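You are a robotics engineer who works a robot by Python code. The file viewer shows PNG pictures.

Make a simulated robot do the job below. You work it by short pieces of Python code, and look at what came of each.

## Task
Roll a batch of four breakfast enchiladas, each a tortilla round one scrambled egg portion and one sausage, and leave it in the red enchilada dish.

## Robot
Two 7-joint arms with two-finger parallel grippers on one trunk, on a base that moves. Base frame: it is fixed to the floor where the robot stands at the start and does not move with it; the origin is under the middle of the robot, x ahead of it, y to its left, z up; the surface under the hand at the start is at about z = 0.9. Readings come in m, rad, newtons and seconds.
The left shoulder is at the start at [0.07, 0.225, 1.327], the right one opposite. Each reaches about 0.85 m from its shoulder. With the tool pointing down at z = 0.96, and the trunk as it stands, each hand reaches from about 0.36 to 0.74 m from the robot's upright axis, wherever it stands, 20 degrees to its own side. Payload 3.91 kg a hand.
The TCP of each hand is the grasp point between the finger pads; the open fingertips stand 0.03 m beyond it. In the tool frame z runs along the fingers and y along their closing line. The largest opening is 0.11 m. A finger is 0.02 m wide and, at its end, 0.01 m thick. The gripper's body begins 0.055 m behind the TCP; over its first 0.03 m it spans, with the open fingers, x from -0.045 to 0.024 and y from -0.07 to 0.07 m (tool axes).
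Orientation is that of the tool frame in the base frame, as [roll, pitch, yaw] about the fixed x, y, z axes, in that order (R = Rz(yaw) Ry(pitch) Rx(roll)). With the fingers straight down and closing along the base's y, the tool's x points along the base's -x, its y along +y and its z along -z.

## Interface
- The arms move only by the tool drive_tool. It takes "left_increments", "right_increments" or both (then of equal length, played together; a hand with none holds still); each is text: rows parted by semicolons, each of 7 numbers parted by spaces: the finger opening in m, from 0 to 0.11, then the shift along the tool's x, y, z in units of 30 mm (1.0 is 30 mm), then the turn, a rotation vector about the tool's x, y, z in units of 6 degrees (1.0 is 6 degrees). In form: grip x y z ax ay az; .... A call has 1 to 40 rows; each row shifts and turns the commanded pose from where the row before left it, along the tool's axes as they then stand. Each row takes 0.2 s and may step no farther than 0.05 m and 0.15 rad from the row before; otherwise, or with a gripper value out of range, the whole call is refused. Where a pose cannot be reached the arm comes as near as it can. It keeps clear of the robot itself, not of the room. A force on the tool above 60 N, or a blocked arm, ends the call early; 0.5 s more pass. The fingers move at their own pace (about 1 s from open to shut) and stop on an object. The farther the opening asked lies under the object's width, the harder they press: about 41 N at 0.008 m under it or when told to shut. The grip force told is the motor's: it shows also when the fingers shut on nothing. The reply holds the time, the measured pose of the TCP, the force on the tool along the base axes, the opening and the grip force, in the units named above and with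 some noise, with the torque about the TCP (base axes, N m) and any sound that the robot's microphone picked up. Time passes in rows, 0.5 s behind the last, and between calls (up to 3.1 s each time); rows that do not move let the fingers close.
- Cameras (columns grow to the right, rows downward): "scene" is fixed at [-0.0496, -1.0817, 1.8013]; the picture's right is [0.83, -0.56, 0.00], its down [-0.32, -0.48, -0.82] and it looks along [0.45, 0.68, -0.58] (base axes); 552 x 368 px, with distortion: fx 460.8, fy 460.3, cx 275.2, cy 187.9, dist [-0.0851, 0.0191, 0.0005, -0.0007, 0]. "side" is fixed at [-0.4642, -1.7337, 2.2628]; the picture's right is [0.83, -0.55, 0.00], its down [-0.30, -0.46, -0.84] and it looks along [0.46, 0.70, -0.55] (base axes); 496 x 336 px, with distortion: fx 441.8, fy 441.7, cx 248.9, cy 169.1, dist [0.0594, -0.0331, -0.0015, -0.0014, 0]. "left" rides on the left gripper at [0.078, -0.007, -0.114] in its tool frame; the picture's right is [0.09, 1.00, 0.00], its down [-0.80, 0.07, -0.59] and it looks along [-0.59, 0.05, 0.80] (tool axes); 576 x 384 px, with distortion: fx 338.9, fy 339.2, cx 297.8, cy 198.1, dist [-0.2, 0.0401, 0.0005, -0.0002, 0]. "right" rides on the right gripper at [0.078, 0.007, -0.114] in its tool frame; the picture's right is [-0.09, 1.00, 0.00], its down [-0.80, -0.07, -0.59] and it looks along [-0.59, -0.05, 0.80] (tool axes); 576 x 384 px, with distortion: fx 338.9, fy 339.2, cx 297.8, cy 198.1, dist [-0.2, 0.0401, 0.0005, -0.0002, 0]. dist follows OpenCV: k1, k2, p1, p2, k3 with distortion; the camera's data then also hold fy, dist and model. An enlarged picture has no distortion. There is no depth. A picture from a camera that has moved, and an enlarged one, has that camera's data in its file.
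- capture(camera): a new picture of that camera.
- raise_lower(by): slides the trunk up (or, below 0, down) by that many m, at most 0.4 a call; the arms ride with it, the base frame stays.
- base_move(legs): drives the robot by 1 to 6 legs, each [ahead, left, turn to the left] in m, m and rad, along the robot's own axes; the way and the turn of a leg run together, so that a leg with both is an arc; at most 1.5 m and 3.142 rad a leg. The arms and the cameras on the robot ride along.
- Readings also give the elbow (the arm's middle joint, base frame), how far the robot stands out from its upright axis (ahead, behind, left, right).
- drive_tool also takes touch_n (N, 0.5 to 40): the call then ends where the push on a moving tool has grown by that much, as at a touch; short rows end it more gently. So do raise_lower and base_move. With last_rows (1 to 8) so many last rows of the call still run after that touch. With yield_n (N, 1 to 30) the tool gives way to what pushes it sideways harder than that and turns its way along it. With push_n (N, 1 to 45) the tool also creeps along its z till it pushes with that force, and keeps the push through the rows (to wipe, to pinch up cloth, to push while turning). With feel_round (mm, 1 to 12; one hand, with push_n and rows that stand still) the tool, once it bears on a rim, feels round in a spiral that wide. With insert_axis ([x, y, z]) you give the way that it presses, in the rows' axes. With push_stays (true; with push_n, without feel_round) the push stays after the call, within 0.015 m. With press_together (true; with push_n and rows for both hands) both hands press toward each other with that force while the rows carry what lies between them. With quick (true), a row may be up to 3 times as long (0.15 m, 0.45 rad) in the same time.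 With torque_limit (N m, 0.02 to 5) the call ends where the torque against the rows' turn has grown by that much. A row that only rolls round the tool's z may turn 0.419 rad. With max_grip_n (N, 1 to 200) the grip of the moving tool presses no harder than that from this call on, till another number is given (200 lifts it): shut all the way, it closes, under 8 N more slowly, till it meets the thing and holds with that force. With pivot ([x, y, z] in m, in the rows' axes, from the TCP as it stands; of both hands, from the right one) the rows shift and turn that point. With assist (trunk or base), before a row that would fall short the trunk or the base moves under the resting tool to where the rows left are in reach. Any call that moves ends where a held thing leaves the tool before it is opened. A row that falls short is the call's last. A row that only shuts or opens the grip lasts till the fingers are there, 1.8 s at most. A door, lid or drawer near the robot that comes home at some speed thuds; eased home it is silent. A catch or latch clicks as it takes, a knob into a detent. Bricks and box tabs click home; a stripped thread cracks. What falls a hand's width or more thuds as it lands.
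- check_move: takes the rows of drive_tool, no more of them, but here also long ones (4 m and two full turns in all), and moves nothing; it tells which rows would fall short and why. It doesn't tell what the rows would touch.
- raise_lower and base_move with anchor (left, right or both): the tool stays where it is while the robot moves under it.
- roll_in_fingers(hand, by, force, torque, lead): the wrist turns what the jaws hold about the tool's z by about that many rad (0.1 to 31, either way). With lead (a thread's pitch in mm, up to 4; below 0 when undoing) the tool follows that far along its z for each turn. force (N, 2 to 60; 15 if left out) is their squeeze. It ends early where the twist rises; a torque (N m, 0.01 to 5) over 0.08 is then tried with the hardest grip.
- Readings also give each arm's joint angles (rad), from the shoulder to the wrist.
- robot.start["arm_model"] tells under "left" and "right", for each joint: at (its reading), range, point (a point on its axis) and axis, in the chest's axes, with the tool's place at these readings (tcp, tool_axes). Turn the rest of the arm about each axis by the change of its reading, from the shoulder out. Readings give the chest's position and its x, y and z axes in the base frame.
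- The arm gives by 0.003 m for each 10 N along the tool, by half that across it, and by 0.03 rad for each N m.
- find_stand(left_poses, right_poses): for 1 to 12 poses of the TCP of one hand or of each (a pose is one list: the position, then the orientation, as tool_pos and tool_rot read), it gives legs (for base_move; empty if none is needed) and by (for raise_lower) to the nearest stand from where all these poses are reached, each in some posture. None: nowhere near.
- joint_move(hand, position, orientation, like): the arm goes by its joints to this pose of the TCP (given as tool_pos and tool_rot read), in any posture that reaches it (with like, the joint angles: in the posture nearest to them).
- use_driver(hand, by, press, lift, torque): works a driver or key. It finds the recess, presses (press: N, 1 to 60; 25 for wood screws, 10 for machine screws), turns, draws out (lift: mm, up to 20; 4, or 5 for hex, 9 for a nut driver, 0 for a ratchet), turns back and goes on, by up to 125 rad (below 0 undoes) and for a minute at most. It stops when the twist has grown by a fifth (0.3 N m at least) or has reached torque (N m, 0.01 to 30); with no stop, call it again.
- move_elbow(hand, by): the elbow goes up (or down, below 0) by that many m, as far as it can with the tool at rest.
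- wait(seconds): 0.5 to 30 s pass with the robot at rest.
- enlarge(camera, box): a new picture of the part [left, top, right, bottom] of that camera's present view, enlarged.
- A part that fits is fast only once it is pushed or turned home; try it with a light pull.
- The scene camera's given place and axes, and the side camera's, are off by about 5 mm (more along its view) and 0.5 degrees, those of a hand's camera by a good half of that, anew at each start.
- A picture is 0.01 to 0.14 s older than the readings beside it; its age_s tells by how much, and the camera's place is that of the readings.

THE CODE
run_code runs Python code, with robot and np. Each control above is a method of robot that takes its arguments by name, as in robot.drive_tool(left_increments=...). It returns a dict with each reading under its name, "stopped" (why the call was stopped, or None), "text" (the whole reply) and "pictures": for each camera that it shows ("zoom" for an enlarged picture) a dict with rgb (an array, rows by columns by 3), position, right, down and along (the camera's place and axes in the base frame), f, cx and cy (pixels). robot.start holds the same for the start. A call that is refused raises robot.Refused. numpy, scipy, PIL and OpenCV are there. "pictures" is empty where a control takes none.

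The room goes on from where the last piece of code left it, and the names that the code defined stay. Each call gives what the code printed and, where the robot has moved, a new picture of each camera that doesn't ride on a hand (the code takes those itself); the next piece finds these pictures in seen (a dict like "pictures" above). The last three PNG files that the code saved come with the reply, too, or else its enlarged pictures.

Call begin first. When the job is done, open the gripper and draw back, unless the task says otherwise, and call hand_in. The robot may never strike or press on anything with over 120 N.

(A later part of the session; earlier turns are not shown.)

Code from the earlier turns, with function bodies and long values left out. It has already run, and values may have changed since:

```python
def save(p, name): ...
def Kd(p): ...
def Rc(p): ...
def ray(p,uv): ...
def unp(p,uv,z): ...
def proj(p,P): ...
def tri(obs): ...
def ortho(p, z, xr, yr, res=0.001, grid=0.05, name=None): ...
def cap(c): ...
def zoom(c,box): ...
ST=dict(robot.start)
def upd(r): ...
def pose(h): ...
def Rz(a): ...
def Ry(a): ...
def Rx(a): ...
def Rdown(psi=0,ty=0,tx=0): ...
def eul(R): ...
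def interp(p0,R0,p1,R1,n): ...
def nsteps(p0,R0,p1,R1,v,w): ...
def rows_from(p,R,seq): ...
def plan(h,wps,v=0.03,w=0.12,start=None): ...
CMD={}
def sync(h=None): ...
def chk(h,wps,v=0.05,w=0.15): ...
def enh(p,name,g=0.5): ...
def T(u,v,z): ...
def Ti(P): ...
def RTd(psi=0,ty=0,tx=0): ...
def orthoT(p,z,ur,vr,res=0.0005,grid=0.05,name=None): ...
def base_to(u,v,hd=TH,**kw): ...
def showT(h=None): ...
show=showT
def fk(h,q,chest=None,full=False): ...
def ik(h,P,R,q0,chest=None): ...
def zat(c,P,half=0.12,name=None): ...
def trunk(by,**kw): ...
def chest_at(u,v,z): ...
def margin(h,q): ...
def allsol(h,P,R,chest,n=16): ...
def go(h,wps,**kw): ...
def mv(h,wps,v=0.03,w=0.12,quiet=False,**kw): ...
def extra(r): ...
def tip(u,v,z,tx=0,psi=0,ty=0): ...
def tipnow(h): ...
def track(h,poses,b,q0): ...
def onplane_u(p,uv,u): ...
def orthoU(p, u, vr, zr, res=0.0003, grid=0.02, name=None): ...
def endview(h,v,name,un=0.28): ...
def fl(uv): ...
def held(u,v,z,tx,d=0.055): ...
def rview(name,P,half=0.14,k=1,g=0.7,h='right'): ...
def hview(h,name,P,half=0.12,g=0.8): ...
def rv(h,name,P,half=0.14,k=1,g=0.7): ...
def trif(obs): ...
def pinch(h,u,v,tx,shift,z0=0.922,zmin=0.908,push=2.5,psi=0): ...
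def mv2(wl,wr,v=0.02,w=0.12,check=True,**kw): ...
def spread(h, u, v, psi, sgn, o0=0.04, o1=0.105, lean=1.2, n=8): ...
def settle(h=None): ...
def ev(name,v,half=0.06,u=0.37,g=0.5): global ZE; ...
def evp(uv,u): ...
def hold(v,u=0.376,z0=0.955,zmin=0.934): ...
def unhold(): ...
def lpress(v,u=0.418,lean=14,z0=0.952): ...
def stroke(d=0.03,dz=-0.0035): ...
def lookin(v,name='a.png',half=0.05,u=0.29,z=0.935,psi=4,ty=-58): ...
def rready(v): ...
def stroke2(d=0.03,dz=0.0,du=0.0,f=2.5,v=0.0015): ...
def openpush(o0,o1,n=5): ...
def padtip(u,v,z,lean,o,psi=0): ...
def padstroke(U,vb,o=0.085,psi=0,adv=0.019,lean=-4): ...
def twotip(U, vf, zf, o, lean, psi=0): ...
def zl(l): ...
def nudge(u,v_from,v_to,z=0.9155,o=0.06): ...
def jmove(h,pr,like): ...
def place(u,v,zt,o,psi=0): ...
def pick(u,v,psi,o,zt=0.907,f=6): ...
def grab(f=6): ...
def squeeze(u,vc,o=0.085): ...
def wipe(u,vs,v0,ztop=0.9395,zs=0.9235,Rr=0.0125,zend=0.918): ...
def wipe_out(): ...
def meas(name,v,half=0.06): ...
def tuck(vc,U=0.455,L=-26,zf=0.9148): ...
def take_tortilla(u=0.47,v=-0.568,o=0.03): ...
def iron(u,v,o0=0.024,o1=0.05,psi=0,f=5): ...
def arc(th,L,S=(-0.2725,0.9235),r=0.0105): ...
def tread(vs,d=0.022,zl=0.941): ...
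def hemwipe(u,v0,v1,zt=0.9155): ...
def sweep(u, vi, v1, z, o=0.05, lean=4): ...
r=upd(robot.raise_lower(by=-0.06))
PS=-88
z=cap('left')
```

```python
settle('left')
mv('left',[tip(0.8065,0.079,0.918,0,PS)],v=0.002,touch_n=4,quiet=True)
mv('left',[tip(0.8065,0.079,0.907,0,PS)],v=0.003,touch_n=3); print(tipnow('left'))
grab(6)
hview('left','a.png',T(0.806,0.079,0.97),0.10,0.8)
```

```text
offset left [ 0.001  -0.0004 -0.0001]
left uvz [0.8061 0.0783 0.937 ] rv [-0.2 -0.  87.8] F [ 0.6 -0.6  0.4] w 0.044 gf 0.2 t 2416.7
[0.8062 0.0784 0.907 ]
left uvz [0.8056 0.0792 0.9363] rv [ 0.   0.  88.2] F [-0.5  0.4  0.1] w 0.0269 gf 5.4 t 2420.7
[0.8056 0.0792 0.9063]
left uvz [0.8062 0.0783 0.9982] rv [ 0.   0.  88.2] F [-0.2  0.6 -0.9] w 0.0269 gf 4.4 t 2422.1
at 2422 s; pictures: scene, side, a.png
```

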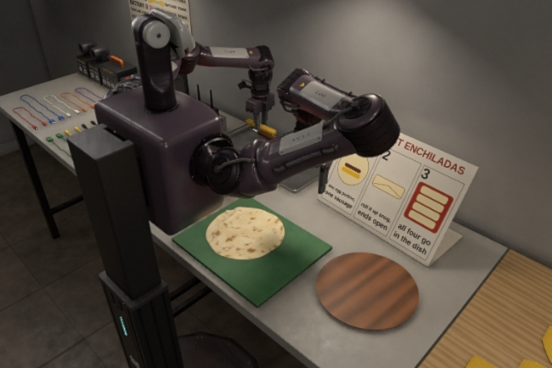

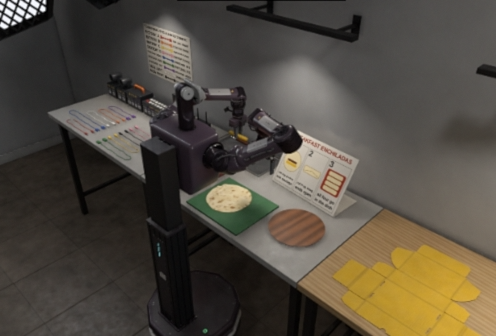

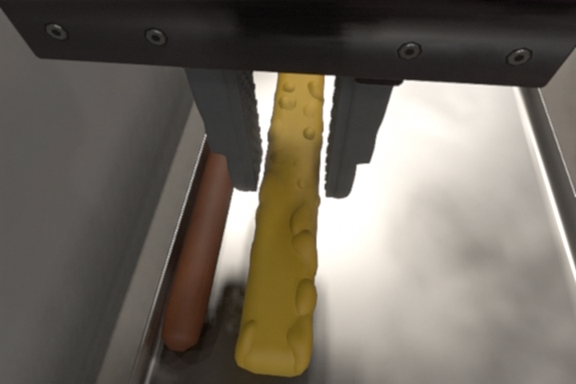

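```python
go('left',[tip(0.76,0.05,1.03,0,PS),tip(0.68,0.02,1.05,0,0)],v=0.025,w=0.12)
base_to(-0.06,-0.47)
go('left',[tip(0.40,-0.297,1.0,0,0)],v=0.025)
place(0.400,-0.297,0.9152,0.036)
go('left',[tip(0.40,-0.28,1.06,0,0)+(0.11,),(None,None,0.11,1)],v=0.04,quiet=True)
z=cap('left'); orthoT(z,0.922,(0.30,0.54),(-0.40,-0.15),res=0.0005,grid=0.01,name='a.png')
go('left',[tip(0.42,-0.24,1.06,0,0)],v=0.04,quiet=True)
base_to(0.19,-0.19)
go('left',[tip(0.78,0.08,1.05,0,0)],v=0.04,quiet=True)
z=cap('left'); orthoT(z,0.915,(0.76,0.90),(-0.02,0.20),res=0.0004,grid=0.01,name='b.png')
```

```text
left uvz [0.6797 0.0199 1.0807] rv [0.1 0.1 0. ] F [ 0.1 -0.1 -0.6] w 0.0269 gf 4.9 t 2426.5
base [-0.0576 -0.4674  0.    ] 12.37588837482578
left uvz [ 0.4011 -0.2984  1.0287] rv [0.1 0.1 0. ] F [-0.1  0.1 -0.8] w 0.0269 gf 4.8 t 2431.2
offset left [ 0.0008  0.0003 -0.0016]
  >> stopped in row 5 (left hand): the force on the tool changed by as much as was asked; the commanded pose now lies on the row's line, as far along as the tool got
left uvz [ 0.3995 -0.2976  0.9463] rv [-0.   0.1  0. ] F [ 0.3  0.  -0.4] w 0.0269 gf 4.8 t 2434.9
[ 0.3994 -0.2975  0.9163]
base [ 0.1905 -0.1884  0.    ] 12.204001036286535
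at 2444 s; pictures: scene, side, a.png, b.png
```

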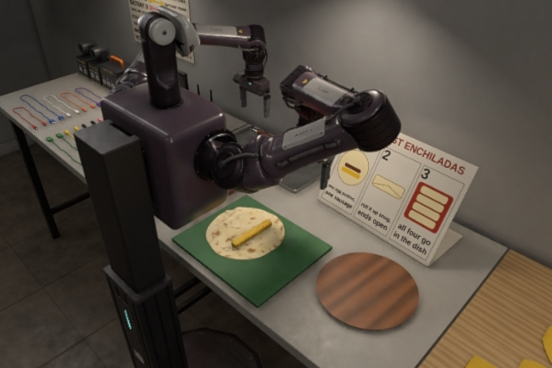

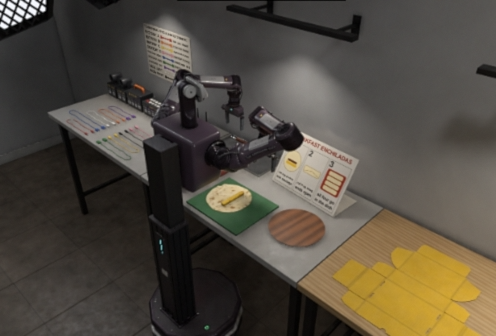

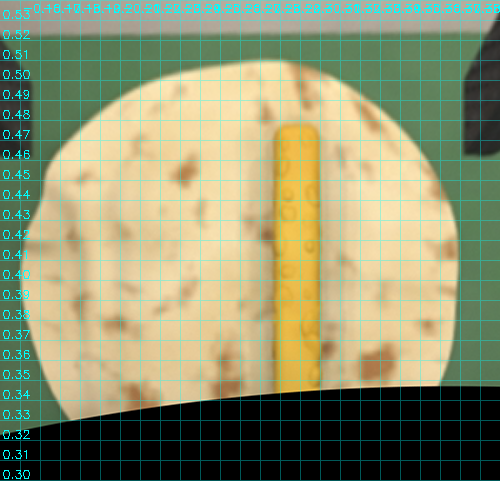

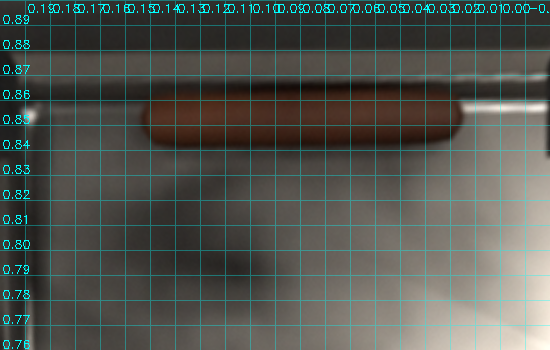

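```python
PS=-90
go('left',[tip(0.78,0.079,1.02,0,PS),tip(0.824,0.079,0.98,0,PS)+(0.08,),(None,None,0.08,2),tip(0.824,0.079,0.94,0,PS)],v=0.03,w=0.15,max_grip_n=200)
settle('left')
mv('left',[tip(0.824,0.079,0.929,0,PS)],v=0.005,touch_n=3,quiet=True)
z=cap('left'); orthoT(z,0.917,(0.79,0.90),(0.0,0.16),res=0.0003,grid=0.01,name='b.png')
mv('left',[tip(0.824,0.079,0.9172,0,PS)],v=0.002,touch_n=2.5); print(tipnow('left'))
hview('left','a.png',T(0.85,0.079,0.92),0.06,0.8)
```

```text
left uvz [0.8225 0.0781 0.9688] rv [-0.2  0.3 90. ] F [ 0.6  0.8 -0.1] w 0.0795 gf 0.0 t 2448.0
offset left [-0.0011 -0.0011 -0.0014]
left uvz [0.8264 0.0793 0.9479] rv [-0.2  0.3 90.1] F [ 0.3 -0.7  0.1] w 0.0795 gf 0.0 t 2451.2
[0.8263 0.0795 0.9179]
at 2451 s; pictures: scene, side, b.png, a.png
```

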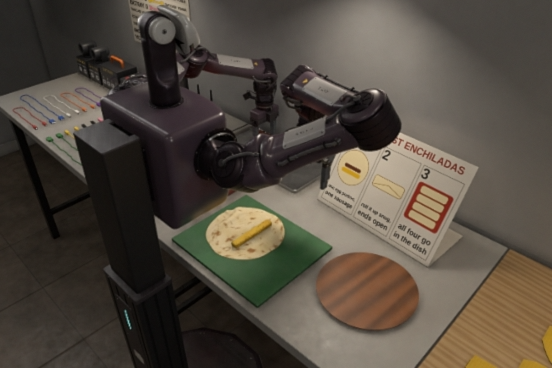

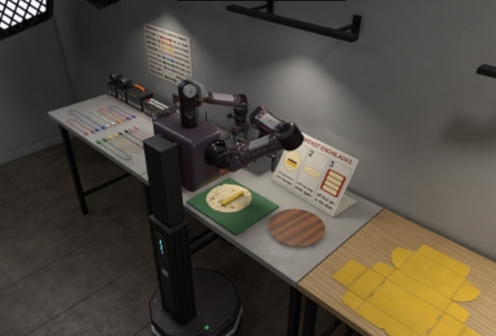

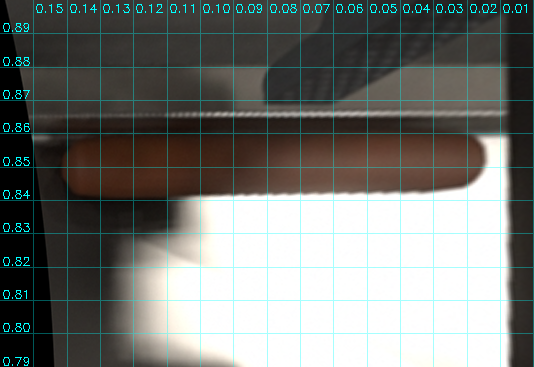

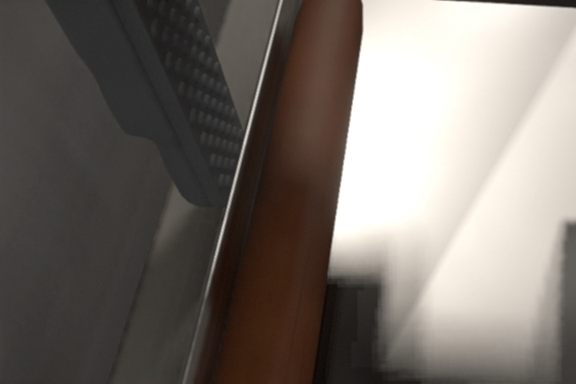

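```python
settle('left')
mv('left',[tip(0.808,0.079,0.9178,0,PS)],v=0.002,touch_n=4); print(tipnow('left'))
z=cap('left'); orthoT(z,0.915,(0.77,0.89),(0.0,0.16),res=0.0003,grid=0.01,name='a.png')
if ST['stopped'] is None:
    mv('left',[tip(0.805,0.079,0.9165,0,PS),tip(0.802,0.079,0.912,0,PS),tip(0.792,0.079,0.911,0,PS)],v=0.002,touch_n=4); print(tipnow('left'))
z=cap('left'); orthoT(z,0.915,(0.77,0.89),(0.0,0.16),res=0.0003,grid=0.01,name='b.png')
```

```text
offset left [0.0021 0.0009 0.0008]
  >> stopped in row 9 (left hand): the force on the tool changed by as much as was asked; the commanded pose now lies on the row's line, as far along as the tool got
left uvz [0.8141 0.0778 0.9482] rv [-0.4  0.1 90. ] F [-0.1  0.3 -0.1] w 0.0795 gf 0.2 t 2454.0
[0.8142 0.078  0.9182]
at 2454 s; pictures: scene, side, a.png, b.png
```

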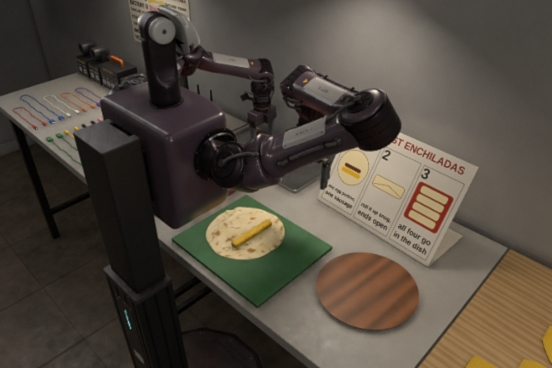

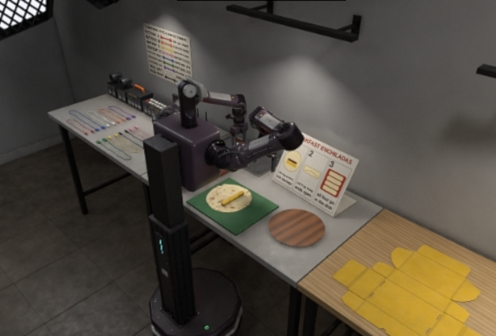

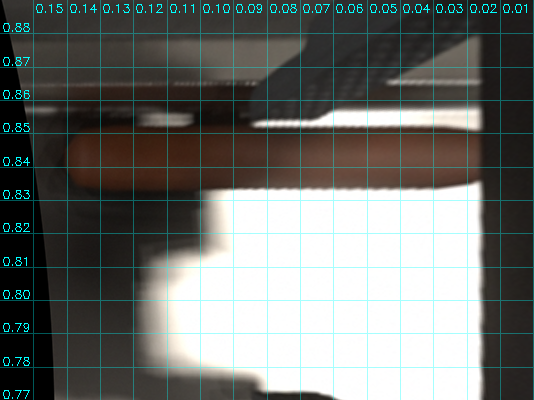

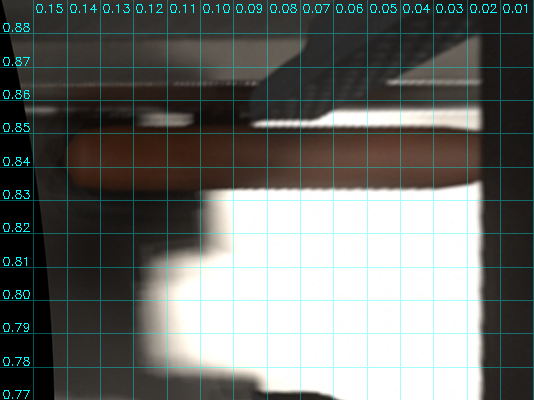

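```python
settle('left')
mv('left',[tip(0.8125,0.079,0.9165,0,PS),tip(0.809,0.079,0.9145,0,PS),tip(0.805,0.079,0.912,0,PS),tip(0.793,0.079,0.911,0,PS)],v=0.0015,touch_n=5); print(tipnow('left'))
z=cap('left'); orthoT(z,0.915,(0.77,0.89),(0.0,0.16),res=0.0003,grid=0.01,name='b.png')
```

```text
offset left [ 0.0001 -0.0014  0.0005]
left uvz [0.7923 0.0813 0.9415] rv [-0.5 -0.  90. ] F [ 0.6 -0.2 -0.5] w 0.0795 gf 0.3 t 2458.6
[0.7925 0.0815 0.9115]
at 2459 s; pictures: scene, side, b.png
```

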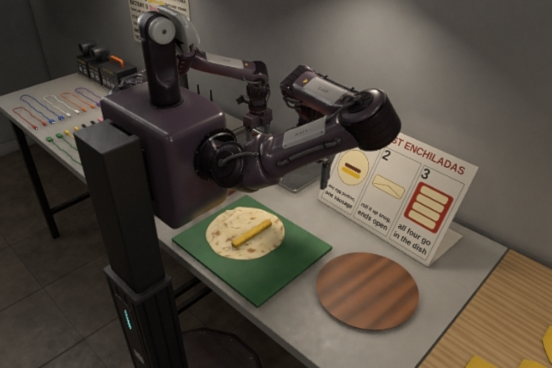

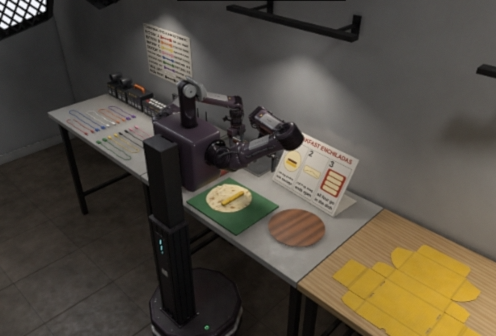

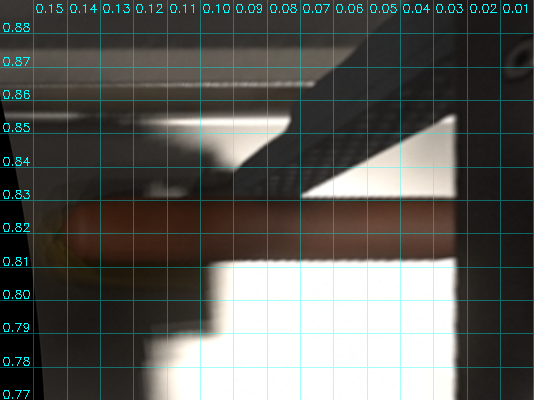

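```python
mv('left',[tip(0.795,0.079,0.914,0,PS),tip(0.796,0.079,0.935,0,PS),tip(0.821,0.079,0.936,0,PS)+(0.032,),(None,None,0.032,3)],v=0.008,quiet=True)
settle('left')
z=cap('left'); orthoT(z,0.915,(0.77,0.89),(0.0,0.16),res=0.0003,grid=0.01,name='b.png')
mv('left',[tip(0.821,0.079,0.907,0,PS)],v=0.003,touch_n=3); print(tipnow('left'))
grab(6)
hview('left','a.png',T(0.821,0.079,0.97),0.10,0.8)
```

```text
offset left [ 0.0002  0.0025 -0.0008]
left uvz [0.8201 0.0763 0.9356] rv [ 0.3  0.  90.1] F [ 0.5 -0.1 -0.3] w 0.0323 gf 0.1 t 2464.4
[0.82   0.0762 0.9056]
left uvz [0.8195 0.0775 0.939 ] rv [-0.2  0.2 90.1] F [-0.3 -0.1 -0.3] w 0.0187 gf 5.0 t 2466.6
[0.8195 0.0776 0.909 ]
left uvz [0.8201 0.0771 0.9983] rv [-0.2  0.2 90.1] F [-0.9  0.7 -0.1] w 0.0187 gf 5.1 t 2467.8
at 2468 s; pictures: scene, side, b.png, a.png
```

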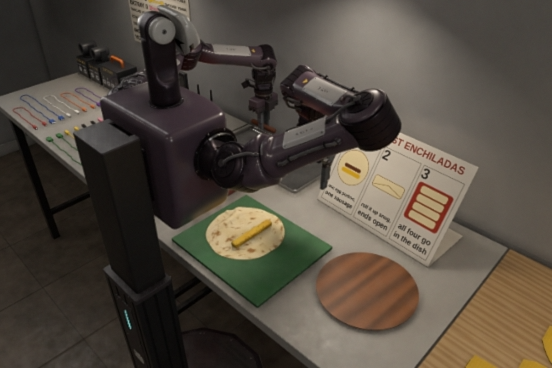

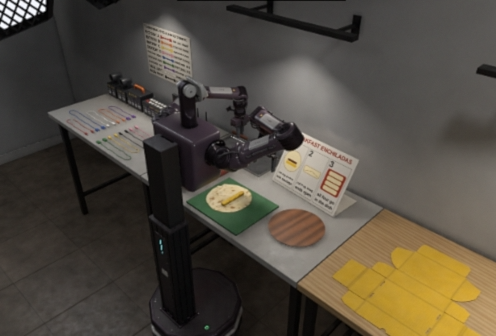

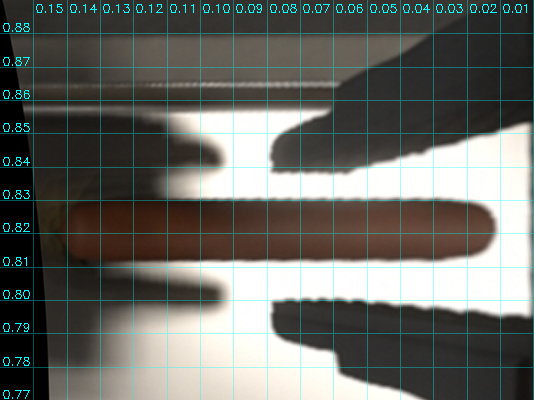

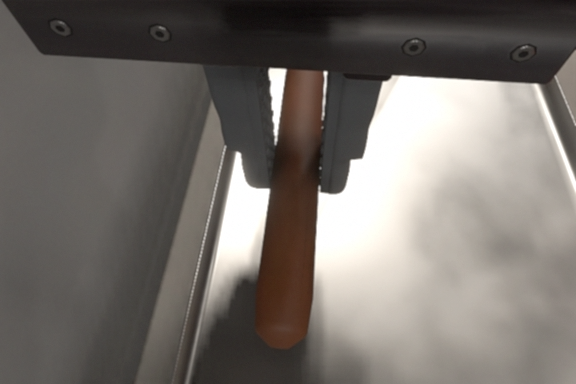

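```python
go('left',[tip(0.77,0.05,1.03,0,PS),tip(0.70,0.04,1.05,0,0)],v=0.025,w=0.12)
base_to(-0.16,-0.47)
r=upd(robot.raise_lower(by=0.06)); extra(r); upd(robot.wait(seconds=0.5)); sync()
go('left',[tip(0.402,-0.259,1.0,0,0)],v=0.025)
place(0.402,-0.259,0.9172,0.025)
z=cap('left'); orthoT(z,0.922,(0.31,0.52),(-0.40,-0.20),res=0.0004,grid=0.01,name='a.png')
go('right',[tip(0.30,-0.62,1.10,0,10,-20),tip(0.32,-0.55,1.05,0,15,-40)],v=0.04,quiet=True)
```

```text
left uvz [0.6974 0.0377 1.0796] rv [ 0.  -0.2 -0. ] F [-0.1 -0.3  0.8] w 0.0187 gf 5.3 t 2472.0
base [-0.1673 -0.4739  0.    ] 11.631043241155712
left uvz [ 0.4037 -0.259   1.0301] rv [ 0.1 -0.1  0.1] F [-0.   0.3 -1.2] w 0.0187 gf 4.7 t 2479.9
offset left [ 0.0023 -0.0004  0.0004]
  >> stopped in row 5 (left hand): the force on the tool changed by as much as was asked; the commanded pose now lies on the row's line, as far along as the tool got
left uvz [ 0.4026 -0.2589  0.9469] rv [ 0.1 -0.1  0.1] F [-0.   0.8  0. ] w 0.0187 gf 4.7 t 2484.1
[ 0.4026 -0.2589  0.9169]
at 2488 s; pictures: scene, side, a.png
```

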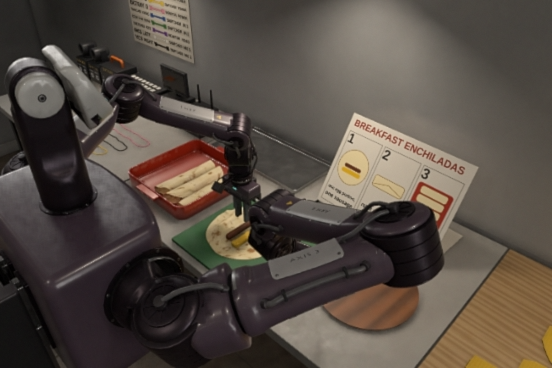

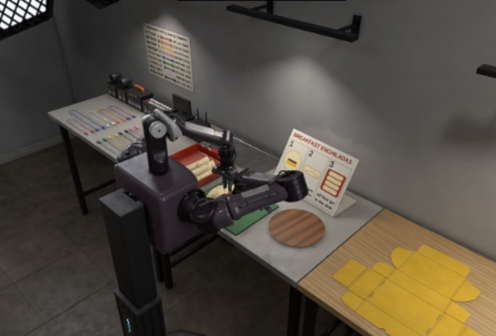

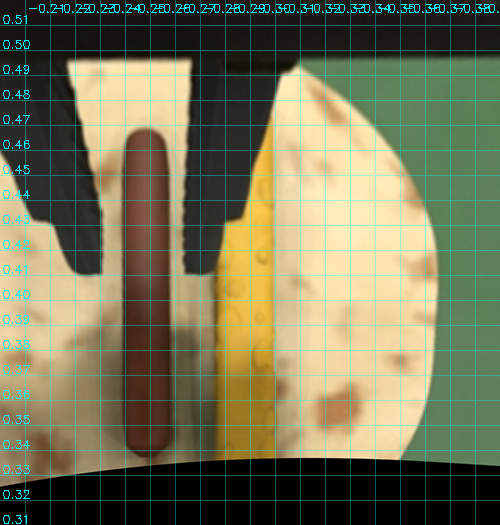

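```python
squeeze(0.402,-0.288,0.088)
go('right',[tip(0.285,-0.40,0.99,0,15,-55),tip(0.262,-0.33,0.975,0,6,-58)],v=0.03,quiet=True)
lookin(-0.315,'a.png',0.09,u=0.262,psi=4)
U=0.402
go('left',[tip(U,-0.37,0.96,-2.5)+(0.025,),(None,None,0.025,2),tip(U,-0.37,0.938,-2.5)],v=0.025,quiet=True,max_grip_n=200)
settle('left')
z=cap('left'); orthoT(z,0.9137,(0.34,0.47),(-0.41,-0.26),res=0.0003,grid=0.01,name='b.png')
```

```text
offset left [ 0.     -0.0004 -0.001 ]
left uvz [ 0.4033 -0.2871  0.9482] rv [-0.1  0.1  0.2] F [0.5 0.2 0.5] w 0.0475 gf 0.2 t 2494.1
cam [ 0.1   -0.325  0.943]
offset left [-0.0008  0.0004 -0.0011]
at 2503 s; pictures: scene, side, a.png, b.png
```

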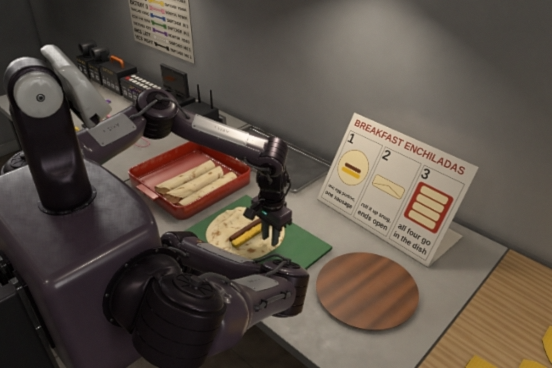

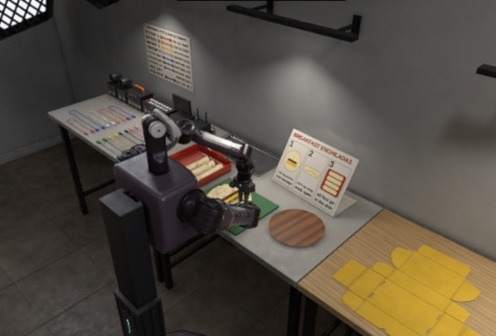

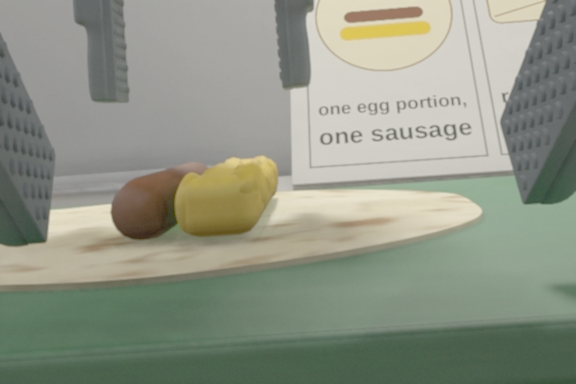

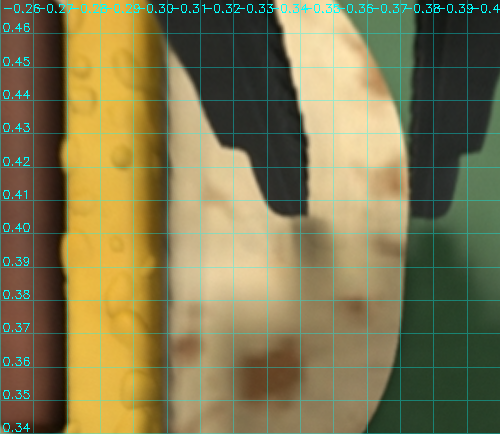

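```python
e=-0.2975
pinch('left',U,-0.3725,-2.3,0.008,z0=0.924,push=4)
ev('a.png',-0.35,0.05,u=0.39,g=0.6)
assert ST['left_gripper_width']>0.0012
go('left',[tip(U,e-0.061,0.93,0),tip(U,e-0.044,0.953,10),tip(U,e-0.02,0.964,22)],v=0.006)
go('left',[tip(U,e+0.002,0.959,35),tip(U,e+0.016,0.949,42)],v=0.005)
lookin(-0.295,'b.png',0.06,u=0.262,psi=4)
zat('scene',T(0.40,-0.29,0.93),0.14,'c.png')
```

```text
>> stopped in row 7 (left hand): the force on the tool changed by as much as was asked; the commanded pose now lies on the row's line, as far along as the tool got
left uvz [ 0.4019 -0.3727  0.943 ] rv [-2.6 -0.2 -0.1] F [1.1 0.6 5.2] w 0.0252 gf 0.2 t 2506.8
left uvz [ 0.4027 -0.3669  0.943 ] rv [-2.2 -0.2  0.2] F [-0.2 -2.7  6.9] w 0.0034 gf 18.1 t 2509.3
tip [ 0.4028 -0.3658  0.913 ]
left uvz [ 0.4012 -0.3049  0.9883] rv [22.4  0.  -0.2] F [ 0.6  0.2 -0.9] w 0.0032 gf 16.8 t 2513.5
left uvz [ 0.4013 -0.2614  0.97  ] rv [41.9 -0.1  0. ] F [-0.1 -0.9  0.2] w 0.0032 gf 16.7 t 2516.2
cam [ 0.1   -0.305  0.945]
at 2518 s; pictures: scene, side, a.png, b.png, c.png
```

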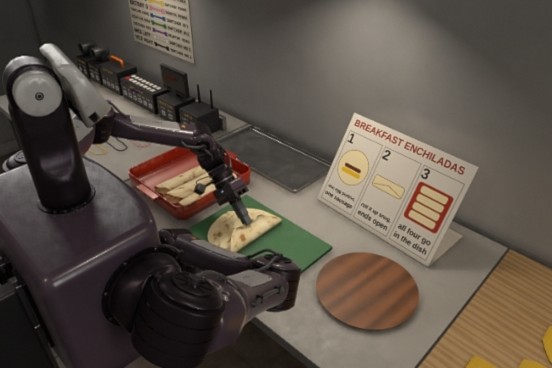

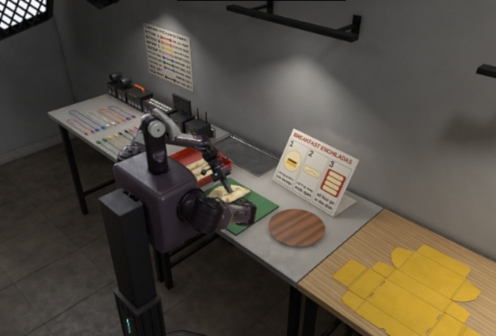

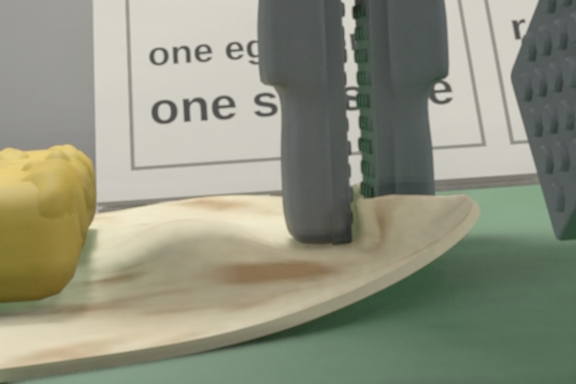

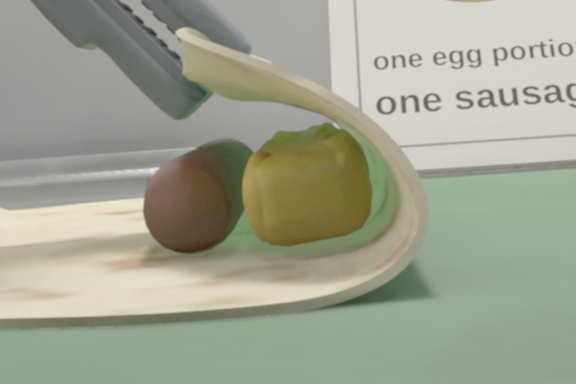

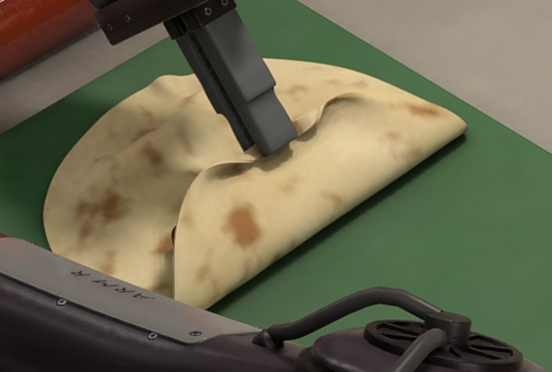

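```python
mv('left',[tip(U,e+0.0185,0.943,42)],v=0.003,touch_n=3)
ev('a.png',-0.295,0.06,g=0.45)
print(evp((188,203),0.346),evp((308,192),0.33))
rready(-0.298)
hold(-0.299,u=0.364,z0=0.959)
mv('left',[(None,None,0.01,1),(None,None,0.01,1),tip(U,e+0.034,0.957,42),tip(U,e+0.055,0.982,30)],v=0.012,max_grip_n=200,quiet=True)
go('left',[tip(0.42,-0.262,1.03,0)+(0.11,)],v=0.03,quiet=True)
ev('b.png',-0.28,0.07,u=0.38)
p=cap('left')
orthoT(p,0.93,(0.33,0.54),(-0.34,-0.14),0.0003,0.01,'c.png'); show('right')
```

```text
left uvz [ 0.4005 -0.2579  0.9626] rv [41.9 -0.  -0.1] F [-0.1 -0.3  0.2] w 0.0032 gf 17.4 t 2518.7
[ 0.346  -0.2765  0.9265] [ 0.33   -0.3004  0.9281]
offset right [ 0.0013 -0.0007 -0.0012]
  >> stopped in row 9 (right hand): the force on the tool changed by as much as was asked; the commanded pose now lies on the row's line, as far along as the tool got
right uvz [ 0.3406 -0.3054  0.9614] rv [ -7.3 -55.  -14.1] F [-1.  -0.8  1.6] w 0.0 gf 31.5 t 2525.9
hold tip [ 0.3644 -0.2989  0.9443]
right uvz [ 0.3403 -0.3056  0.9613] rv [ -7.4 -55.  -14.1] F [ 0.4 -0.8 -0.2] w 0.0 gf 32.0 t 2529.8
at 2530 s; pictures: scene, side, a.png, b.png, c.png
```

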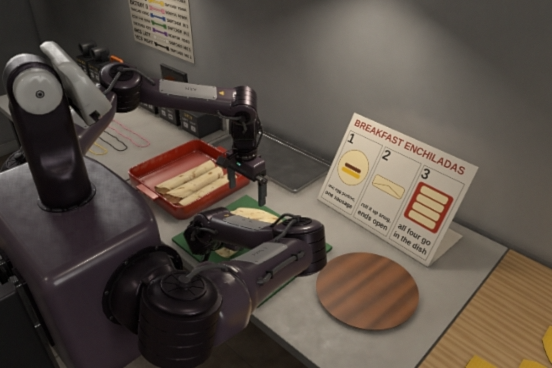

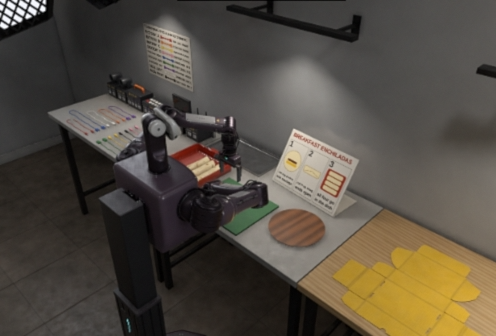

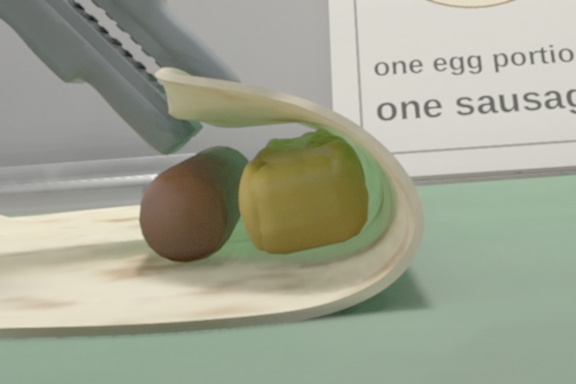

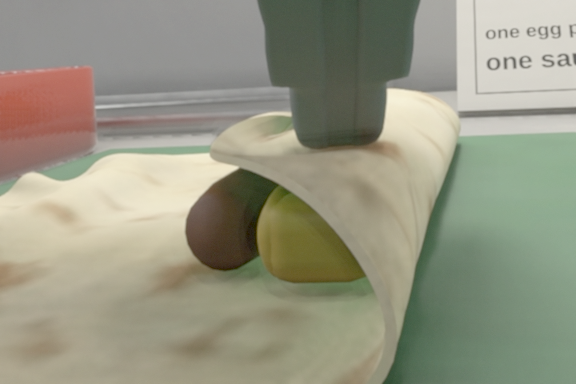

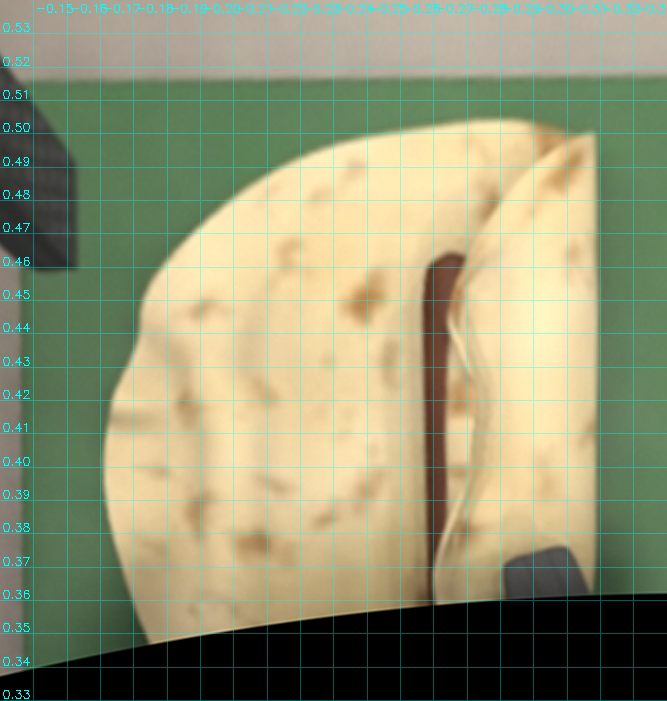

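```python
def firm(target=2.0):
    for i in range(3):
        upd(robot.wait(seconds=0.6))
        if ST['right_force'][2]>=target*0.6: break
        P,R=CMD['right']
        mv('right',[(P+np.array([0,0,-0.001]),R),(None,None,0.0,2)],v=0.002,quiet=True)
    print('hold F',ST['right_force'],tipnow('right'))
firm()
for uu in (0.410,0.434,0.394):
    wipe(uu,-0.2765,-0.301,ztop=0.9388,zend=0.9235)
    if uu==0.410: ev('a.png',-0.275,0.06,u=0.39)
    wipe_out()
go('left',[tip(0.42,-0.25,1.02,0)+(0.09,)],v=0.03,quiet=True)
ev('b.png',-0.275,0.06,u=0.39)
p=cap('left')
orthoT(p,0.925,(0.33,0.54),(-0.34,-0.14),0.0003,0.01,'c.png'); show('right')
```

```text
hold F [0.7, 0.0, 2.9] [ 0.3647 -0.2993  0.945 ]
offset left [-0.0003 -0.0003 -0.0034]
left uvz [ 0.4072 -0.2535  0.953 ] rv [ 0.  -0.2 -0.3] F [-0.3  0.6 -2. ] w 0.0 gf 20.4 t 2542.4
[ 0.4073 -0.2535  0.923 ]
offset left [-0.0007  0.0018  0.0017]
  >> stopped in row 18 (left hand): the force on the tool changed by as much as was asked; the commanded pose now lies on the row's line, as far along as the tool got
left uvz [ 0.4345 -0.2596  0.9633] rv [ 0.  -0.2 -0.2] F [-0.4 -0.   0.3] w 0.0 gf 20.6 t 2552.3
[ 0.4346 -0.2596  0.9333]
offset left [-0.0016 -0.0002  0.0007]
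  >> stopped in row 8 (left hand): the force on the tool changed by as much as was asked; the commanded pose now lies on the row's line, as far along as the tool got
left uvz [ 0.3964 -0.2832  0.9666] rv [ 0.  -0.2 -0.3] F [-0.4 -0.9  1.4] w 0.0 gf 20.2 t 2559.3
[ 0.3965 -0.2832  0.9366]
right uvz [ 0.3406 -0.3042  0.9616] rv [ -7.  -55.2 -14.1] F [0.8 0.1 3.3] w 0.0 gf 31.5 t 2561.8
at 2562 s; pictures: scene, side, a.png, b.png, c.png
```

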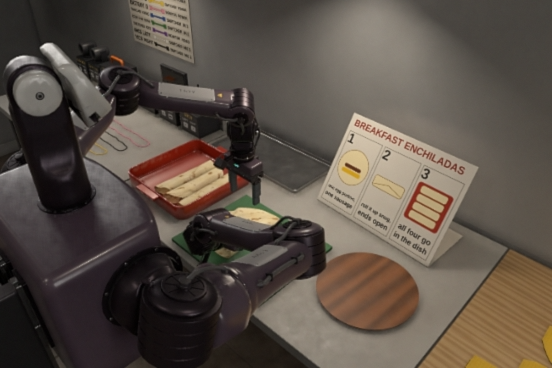

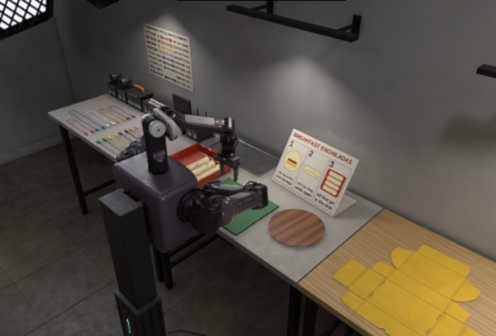

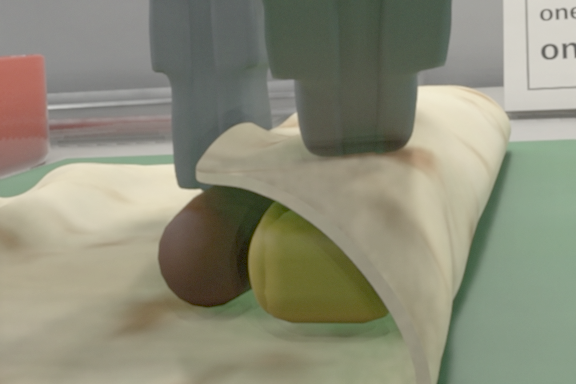

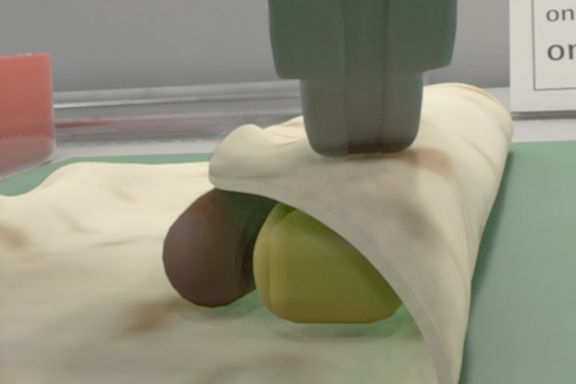

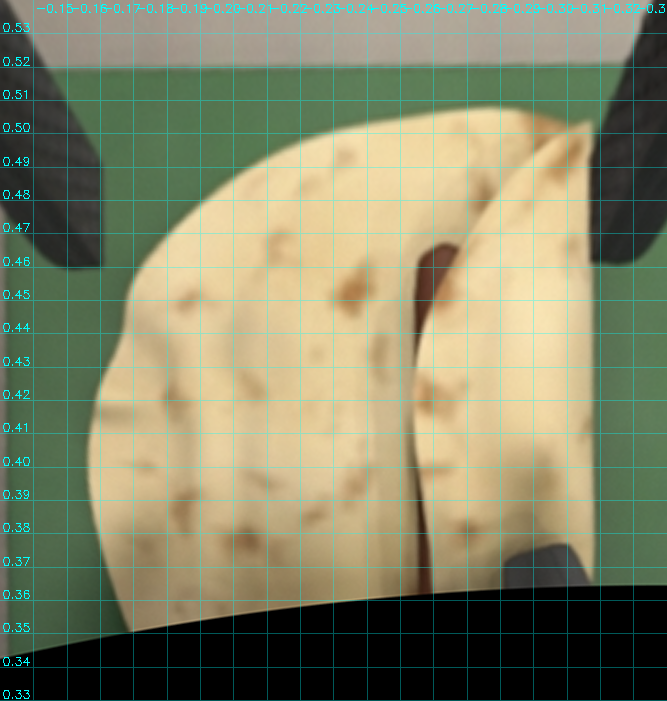

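```python
wipe(0.391,-0.2755,-0.275,ztop=0.9368,zend=0.9235)
wipe_out()
ev('b.png',-0.275,0.06,u=0.39)
firm()
U=0.402
go('left',[tip(U,-0.171,0.97,2)+(0.024,),(None,None,0.024,2),tip(U,-0.171,0.94,2)],v=0.025,quiet=True,max_grip_n=200)
settle('left')
p=cap('left')
orthoT(p,0.9137,(0.35,0.47),(-0.24,-0.12),0.00025,0.01,'c.png')
```

```text
offset left [ 0.0021 -0.     -0.0005]
left uvz [ 0.3916 -0.2552  0.9515] rv [-0.  -0.1 -0.2] F [ 0.1  0.1 -0.8] w 0.0002 gf 30.7 t 2567.7
[ 0.3916 -0.2552  0.9215]
hold F [0.6, -0.1, 5.2] [ 0.3634 -0.298   0.945 ]
offset left [ 0.0002 -0.0008  0.0004]
at 2573 s; pictures: scene, side, b.png, c.png
```

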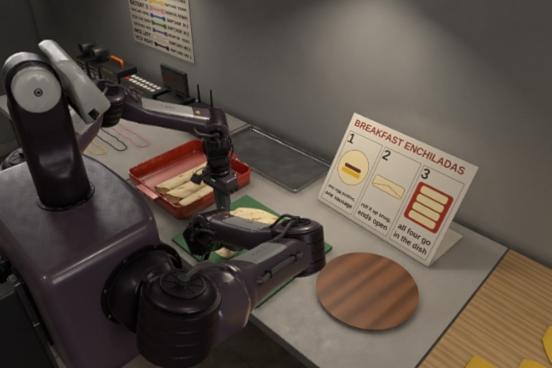

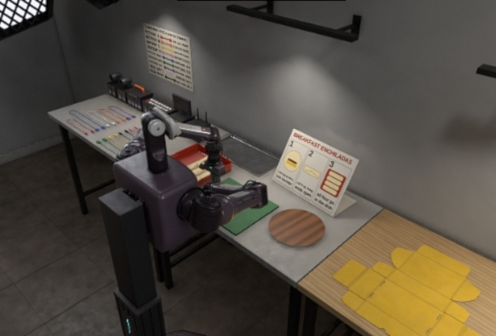

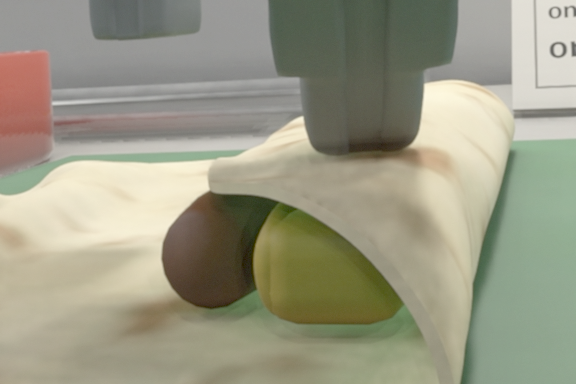

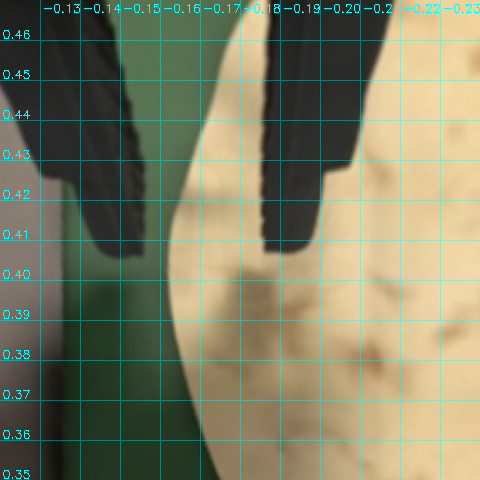

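```python
pinch('left',U,-0.1718,2.0,-0.008,z0=0.924,push=4)
hview('left','a.png',T(0.40,-0.19,0.92),0.07)
ev('b.png',-0.24,0.09,u=0.39)
```

```text
>> stopped in row 8 (left hand): the force on the tool changed by as much as was asked; the commanded pose now lies on the row's line, as far along as the tool got
left uvz [ 0.4024 -0.1712  0.9432] rv [ 2.2 -0.2 -0.1] F [-1.3  1.3  4.6] w 0.024 gf 0.0 t 2577.0
left uvz [ 0.403  -0.1769  0.9431] rv [ 1.8 -0.3  0.1] F [-0.6  2.1  4.6] w 0.0022 gf 16.3 t 2579.6
tip [ 0.4032 -0.1778  0.9131]
at 2580 s; pictures: scene, side, a.png, b.png
```

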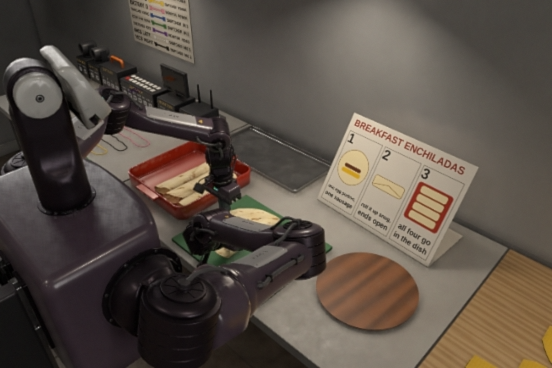

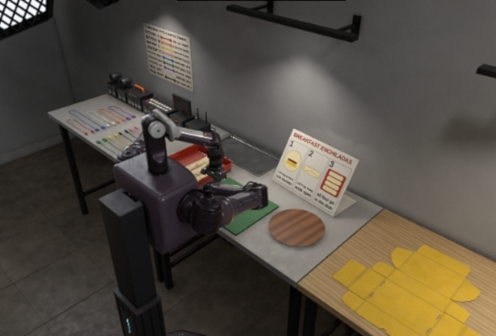

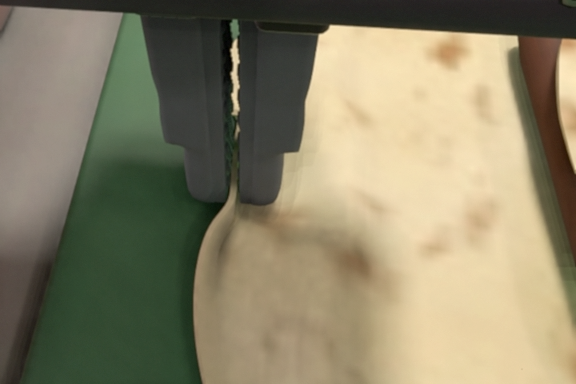

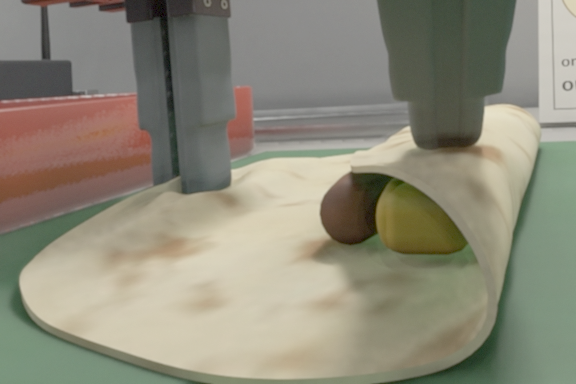

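```python
S=(-0.2755,0.9235)
mv('left',[tip(U,-0.181,0.922,1.5)],v=0.004,quiet=True)
firm()
w=[tip(U,*arc(th,L,S),ln) for th,ln,L in((25,0,0.093),(50,-3,0.093),(75,-6,0.093),(95,-10,0.0935),(112,-15,0.094),(128,-20,0.095))]
go('left',w,v=0.007)
upd(robot.wait(seconds=0.5)); show()
ev('a.png',-0.285,0.07,u=0.39,g=0.5)
hview('left','b.png',T(0.40,-0.29,0.94),0.09)
```

```text
hold F [0.1, 0.6, 1.7] [ 0.3635 -0.2981  0.9451]
left uvz [ 0.4022 -0.3222  1.0123] rv [-20.1  -0.2   0. ] F [ 0.3 -0.4  0. ] w 0.0018 gf 16.0 t 2589.2
left uvz [ 0.4024 -0.3222  1.0125] rv [-20.1  -0.2   0. ] F [ 0.2  0.9 -0.4] w 0.0018 gf 16.0 t 2589.9
right uvz [ 0.3396 -0.3046  0.9619] rv [ -7.1 -55.5 -14. ] F [0.1 0.3 4.4] w 0.0 gf 32.0 t 2589.9
at 2590 s; pictures: scene, side, a.png, b.png
```

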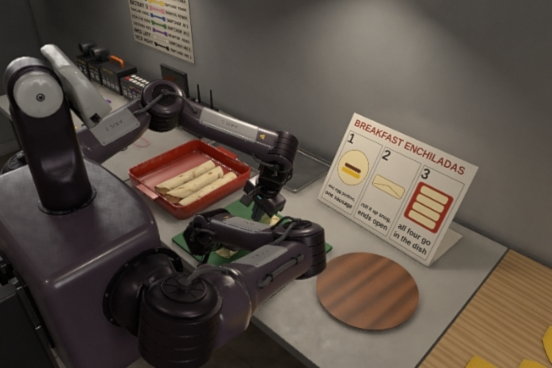

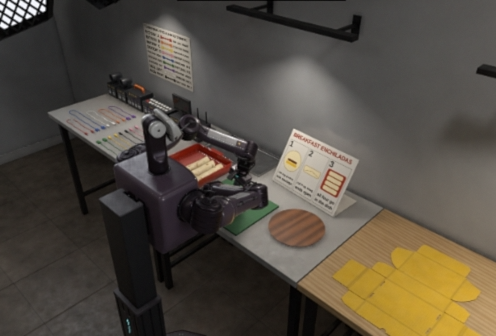

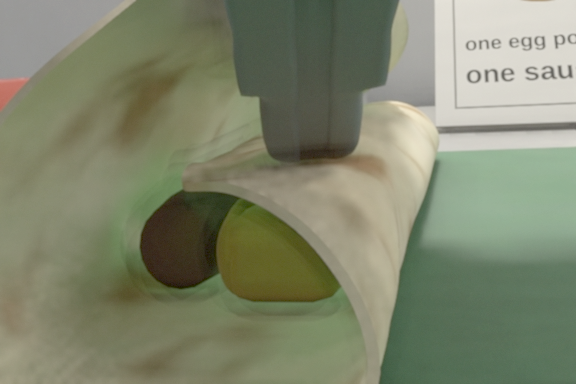

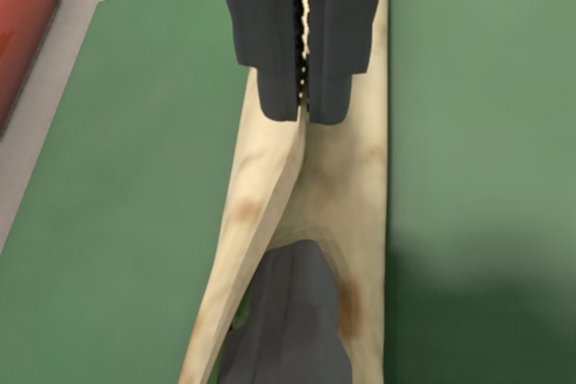

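```python
mv('left',[tip(U,*arc(134,0.0985,S),-22)],v=0.002)
upd(robot.wait(seconds=0.5)); show('left')
ev('a.png',-0.285,0.07,u=0.39,g=0.5)
orthoT(cap('left'),0.926,(0.34,0.50),(-0.35,-0.23),0.0003,0.01,'c.png')
```

```text
left uvz [ 0.4023 -0.3306  1.0097] rv [-22.2   0.   -0.1] F [ 0.3 -0.3 -0.4] w 0.0018 gf 15.2 t 2591.7
left uvz [ 0.4023 -0.3303  1.0098] rv [-22.2   0.   -0.1] F [-0.5  0.6 -0.1] w 0.0018 gf 16.2 t 2592.3
at 2592 s; pictures: scene, side, a.png, c.png
```

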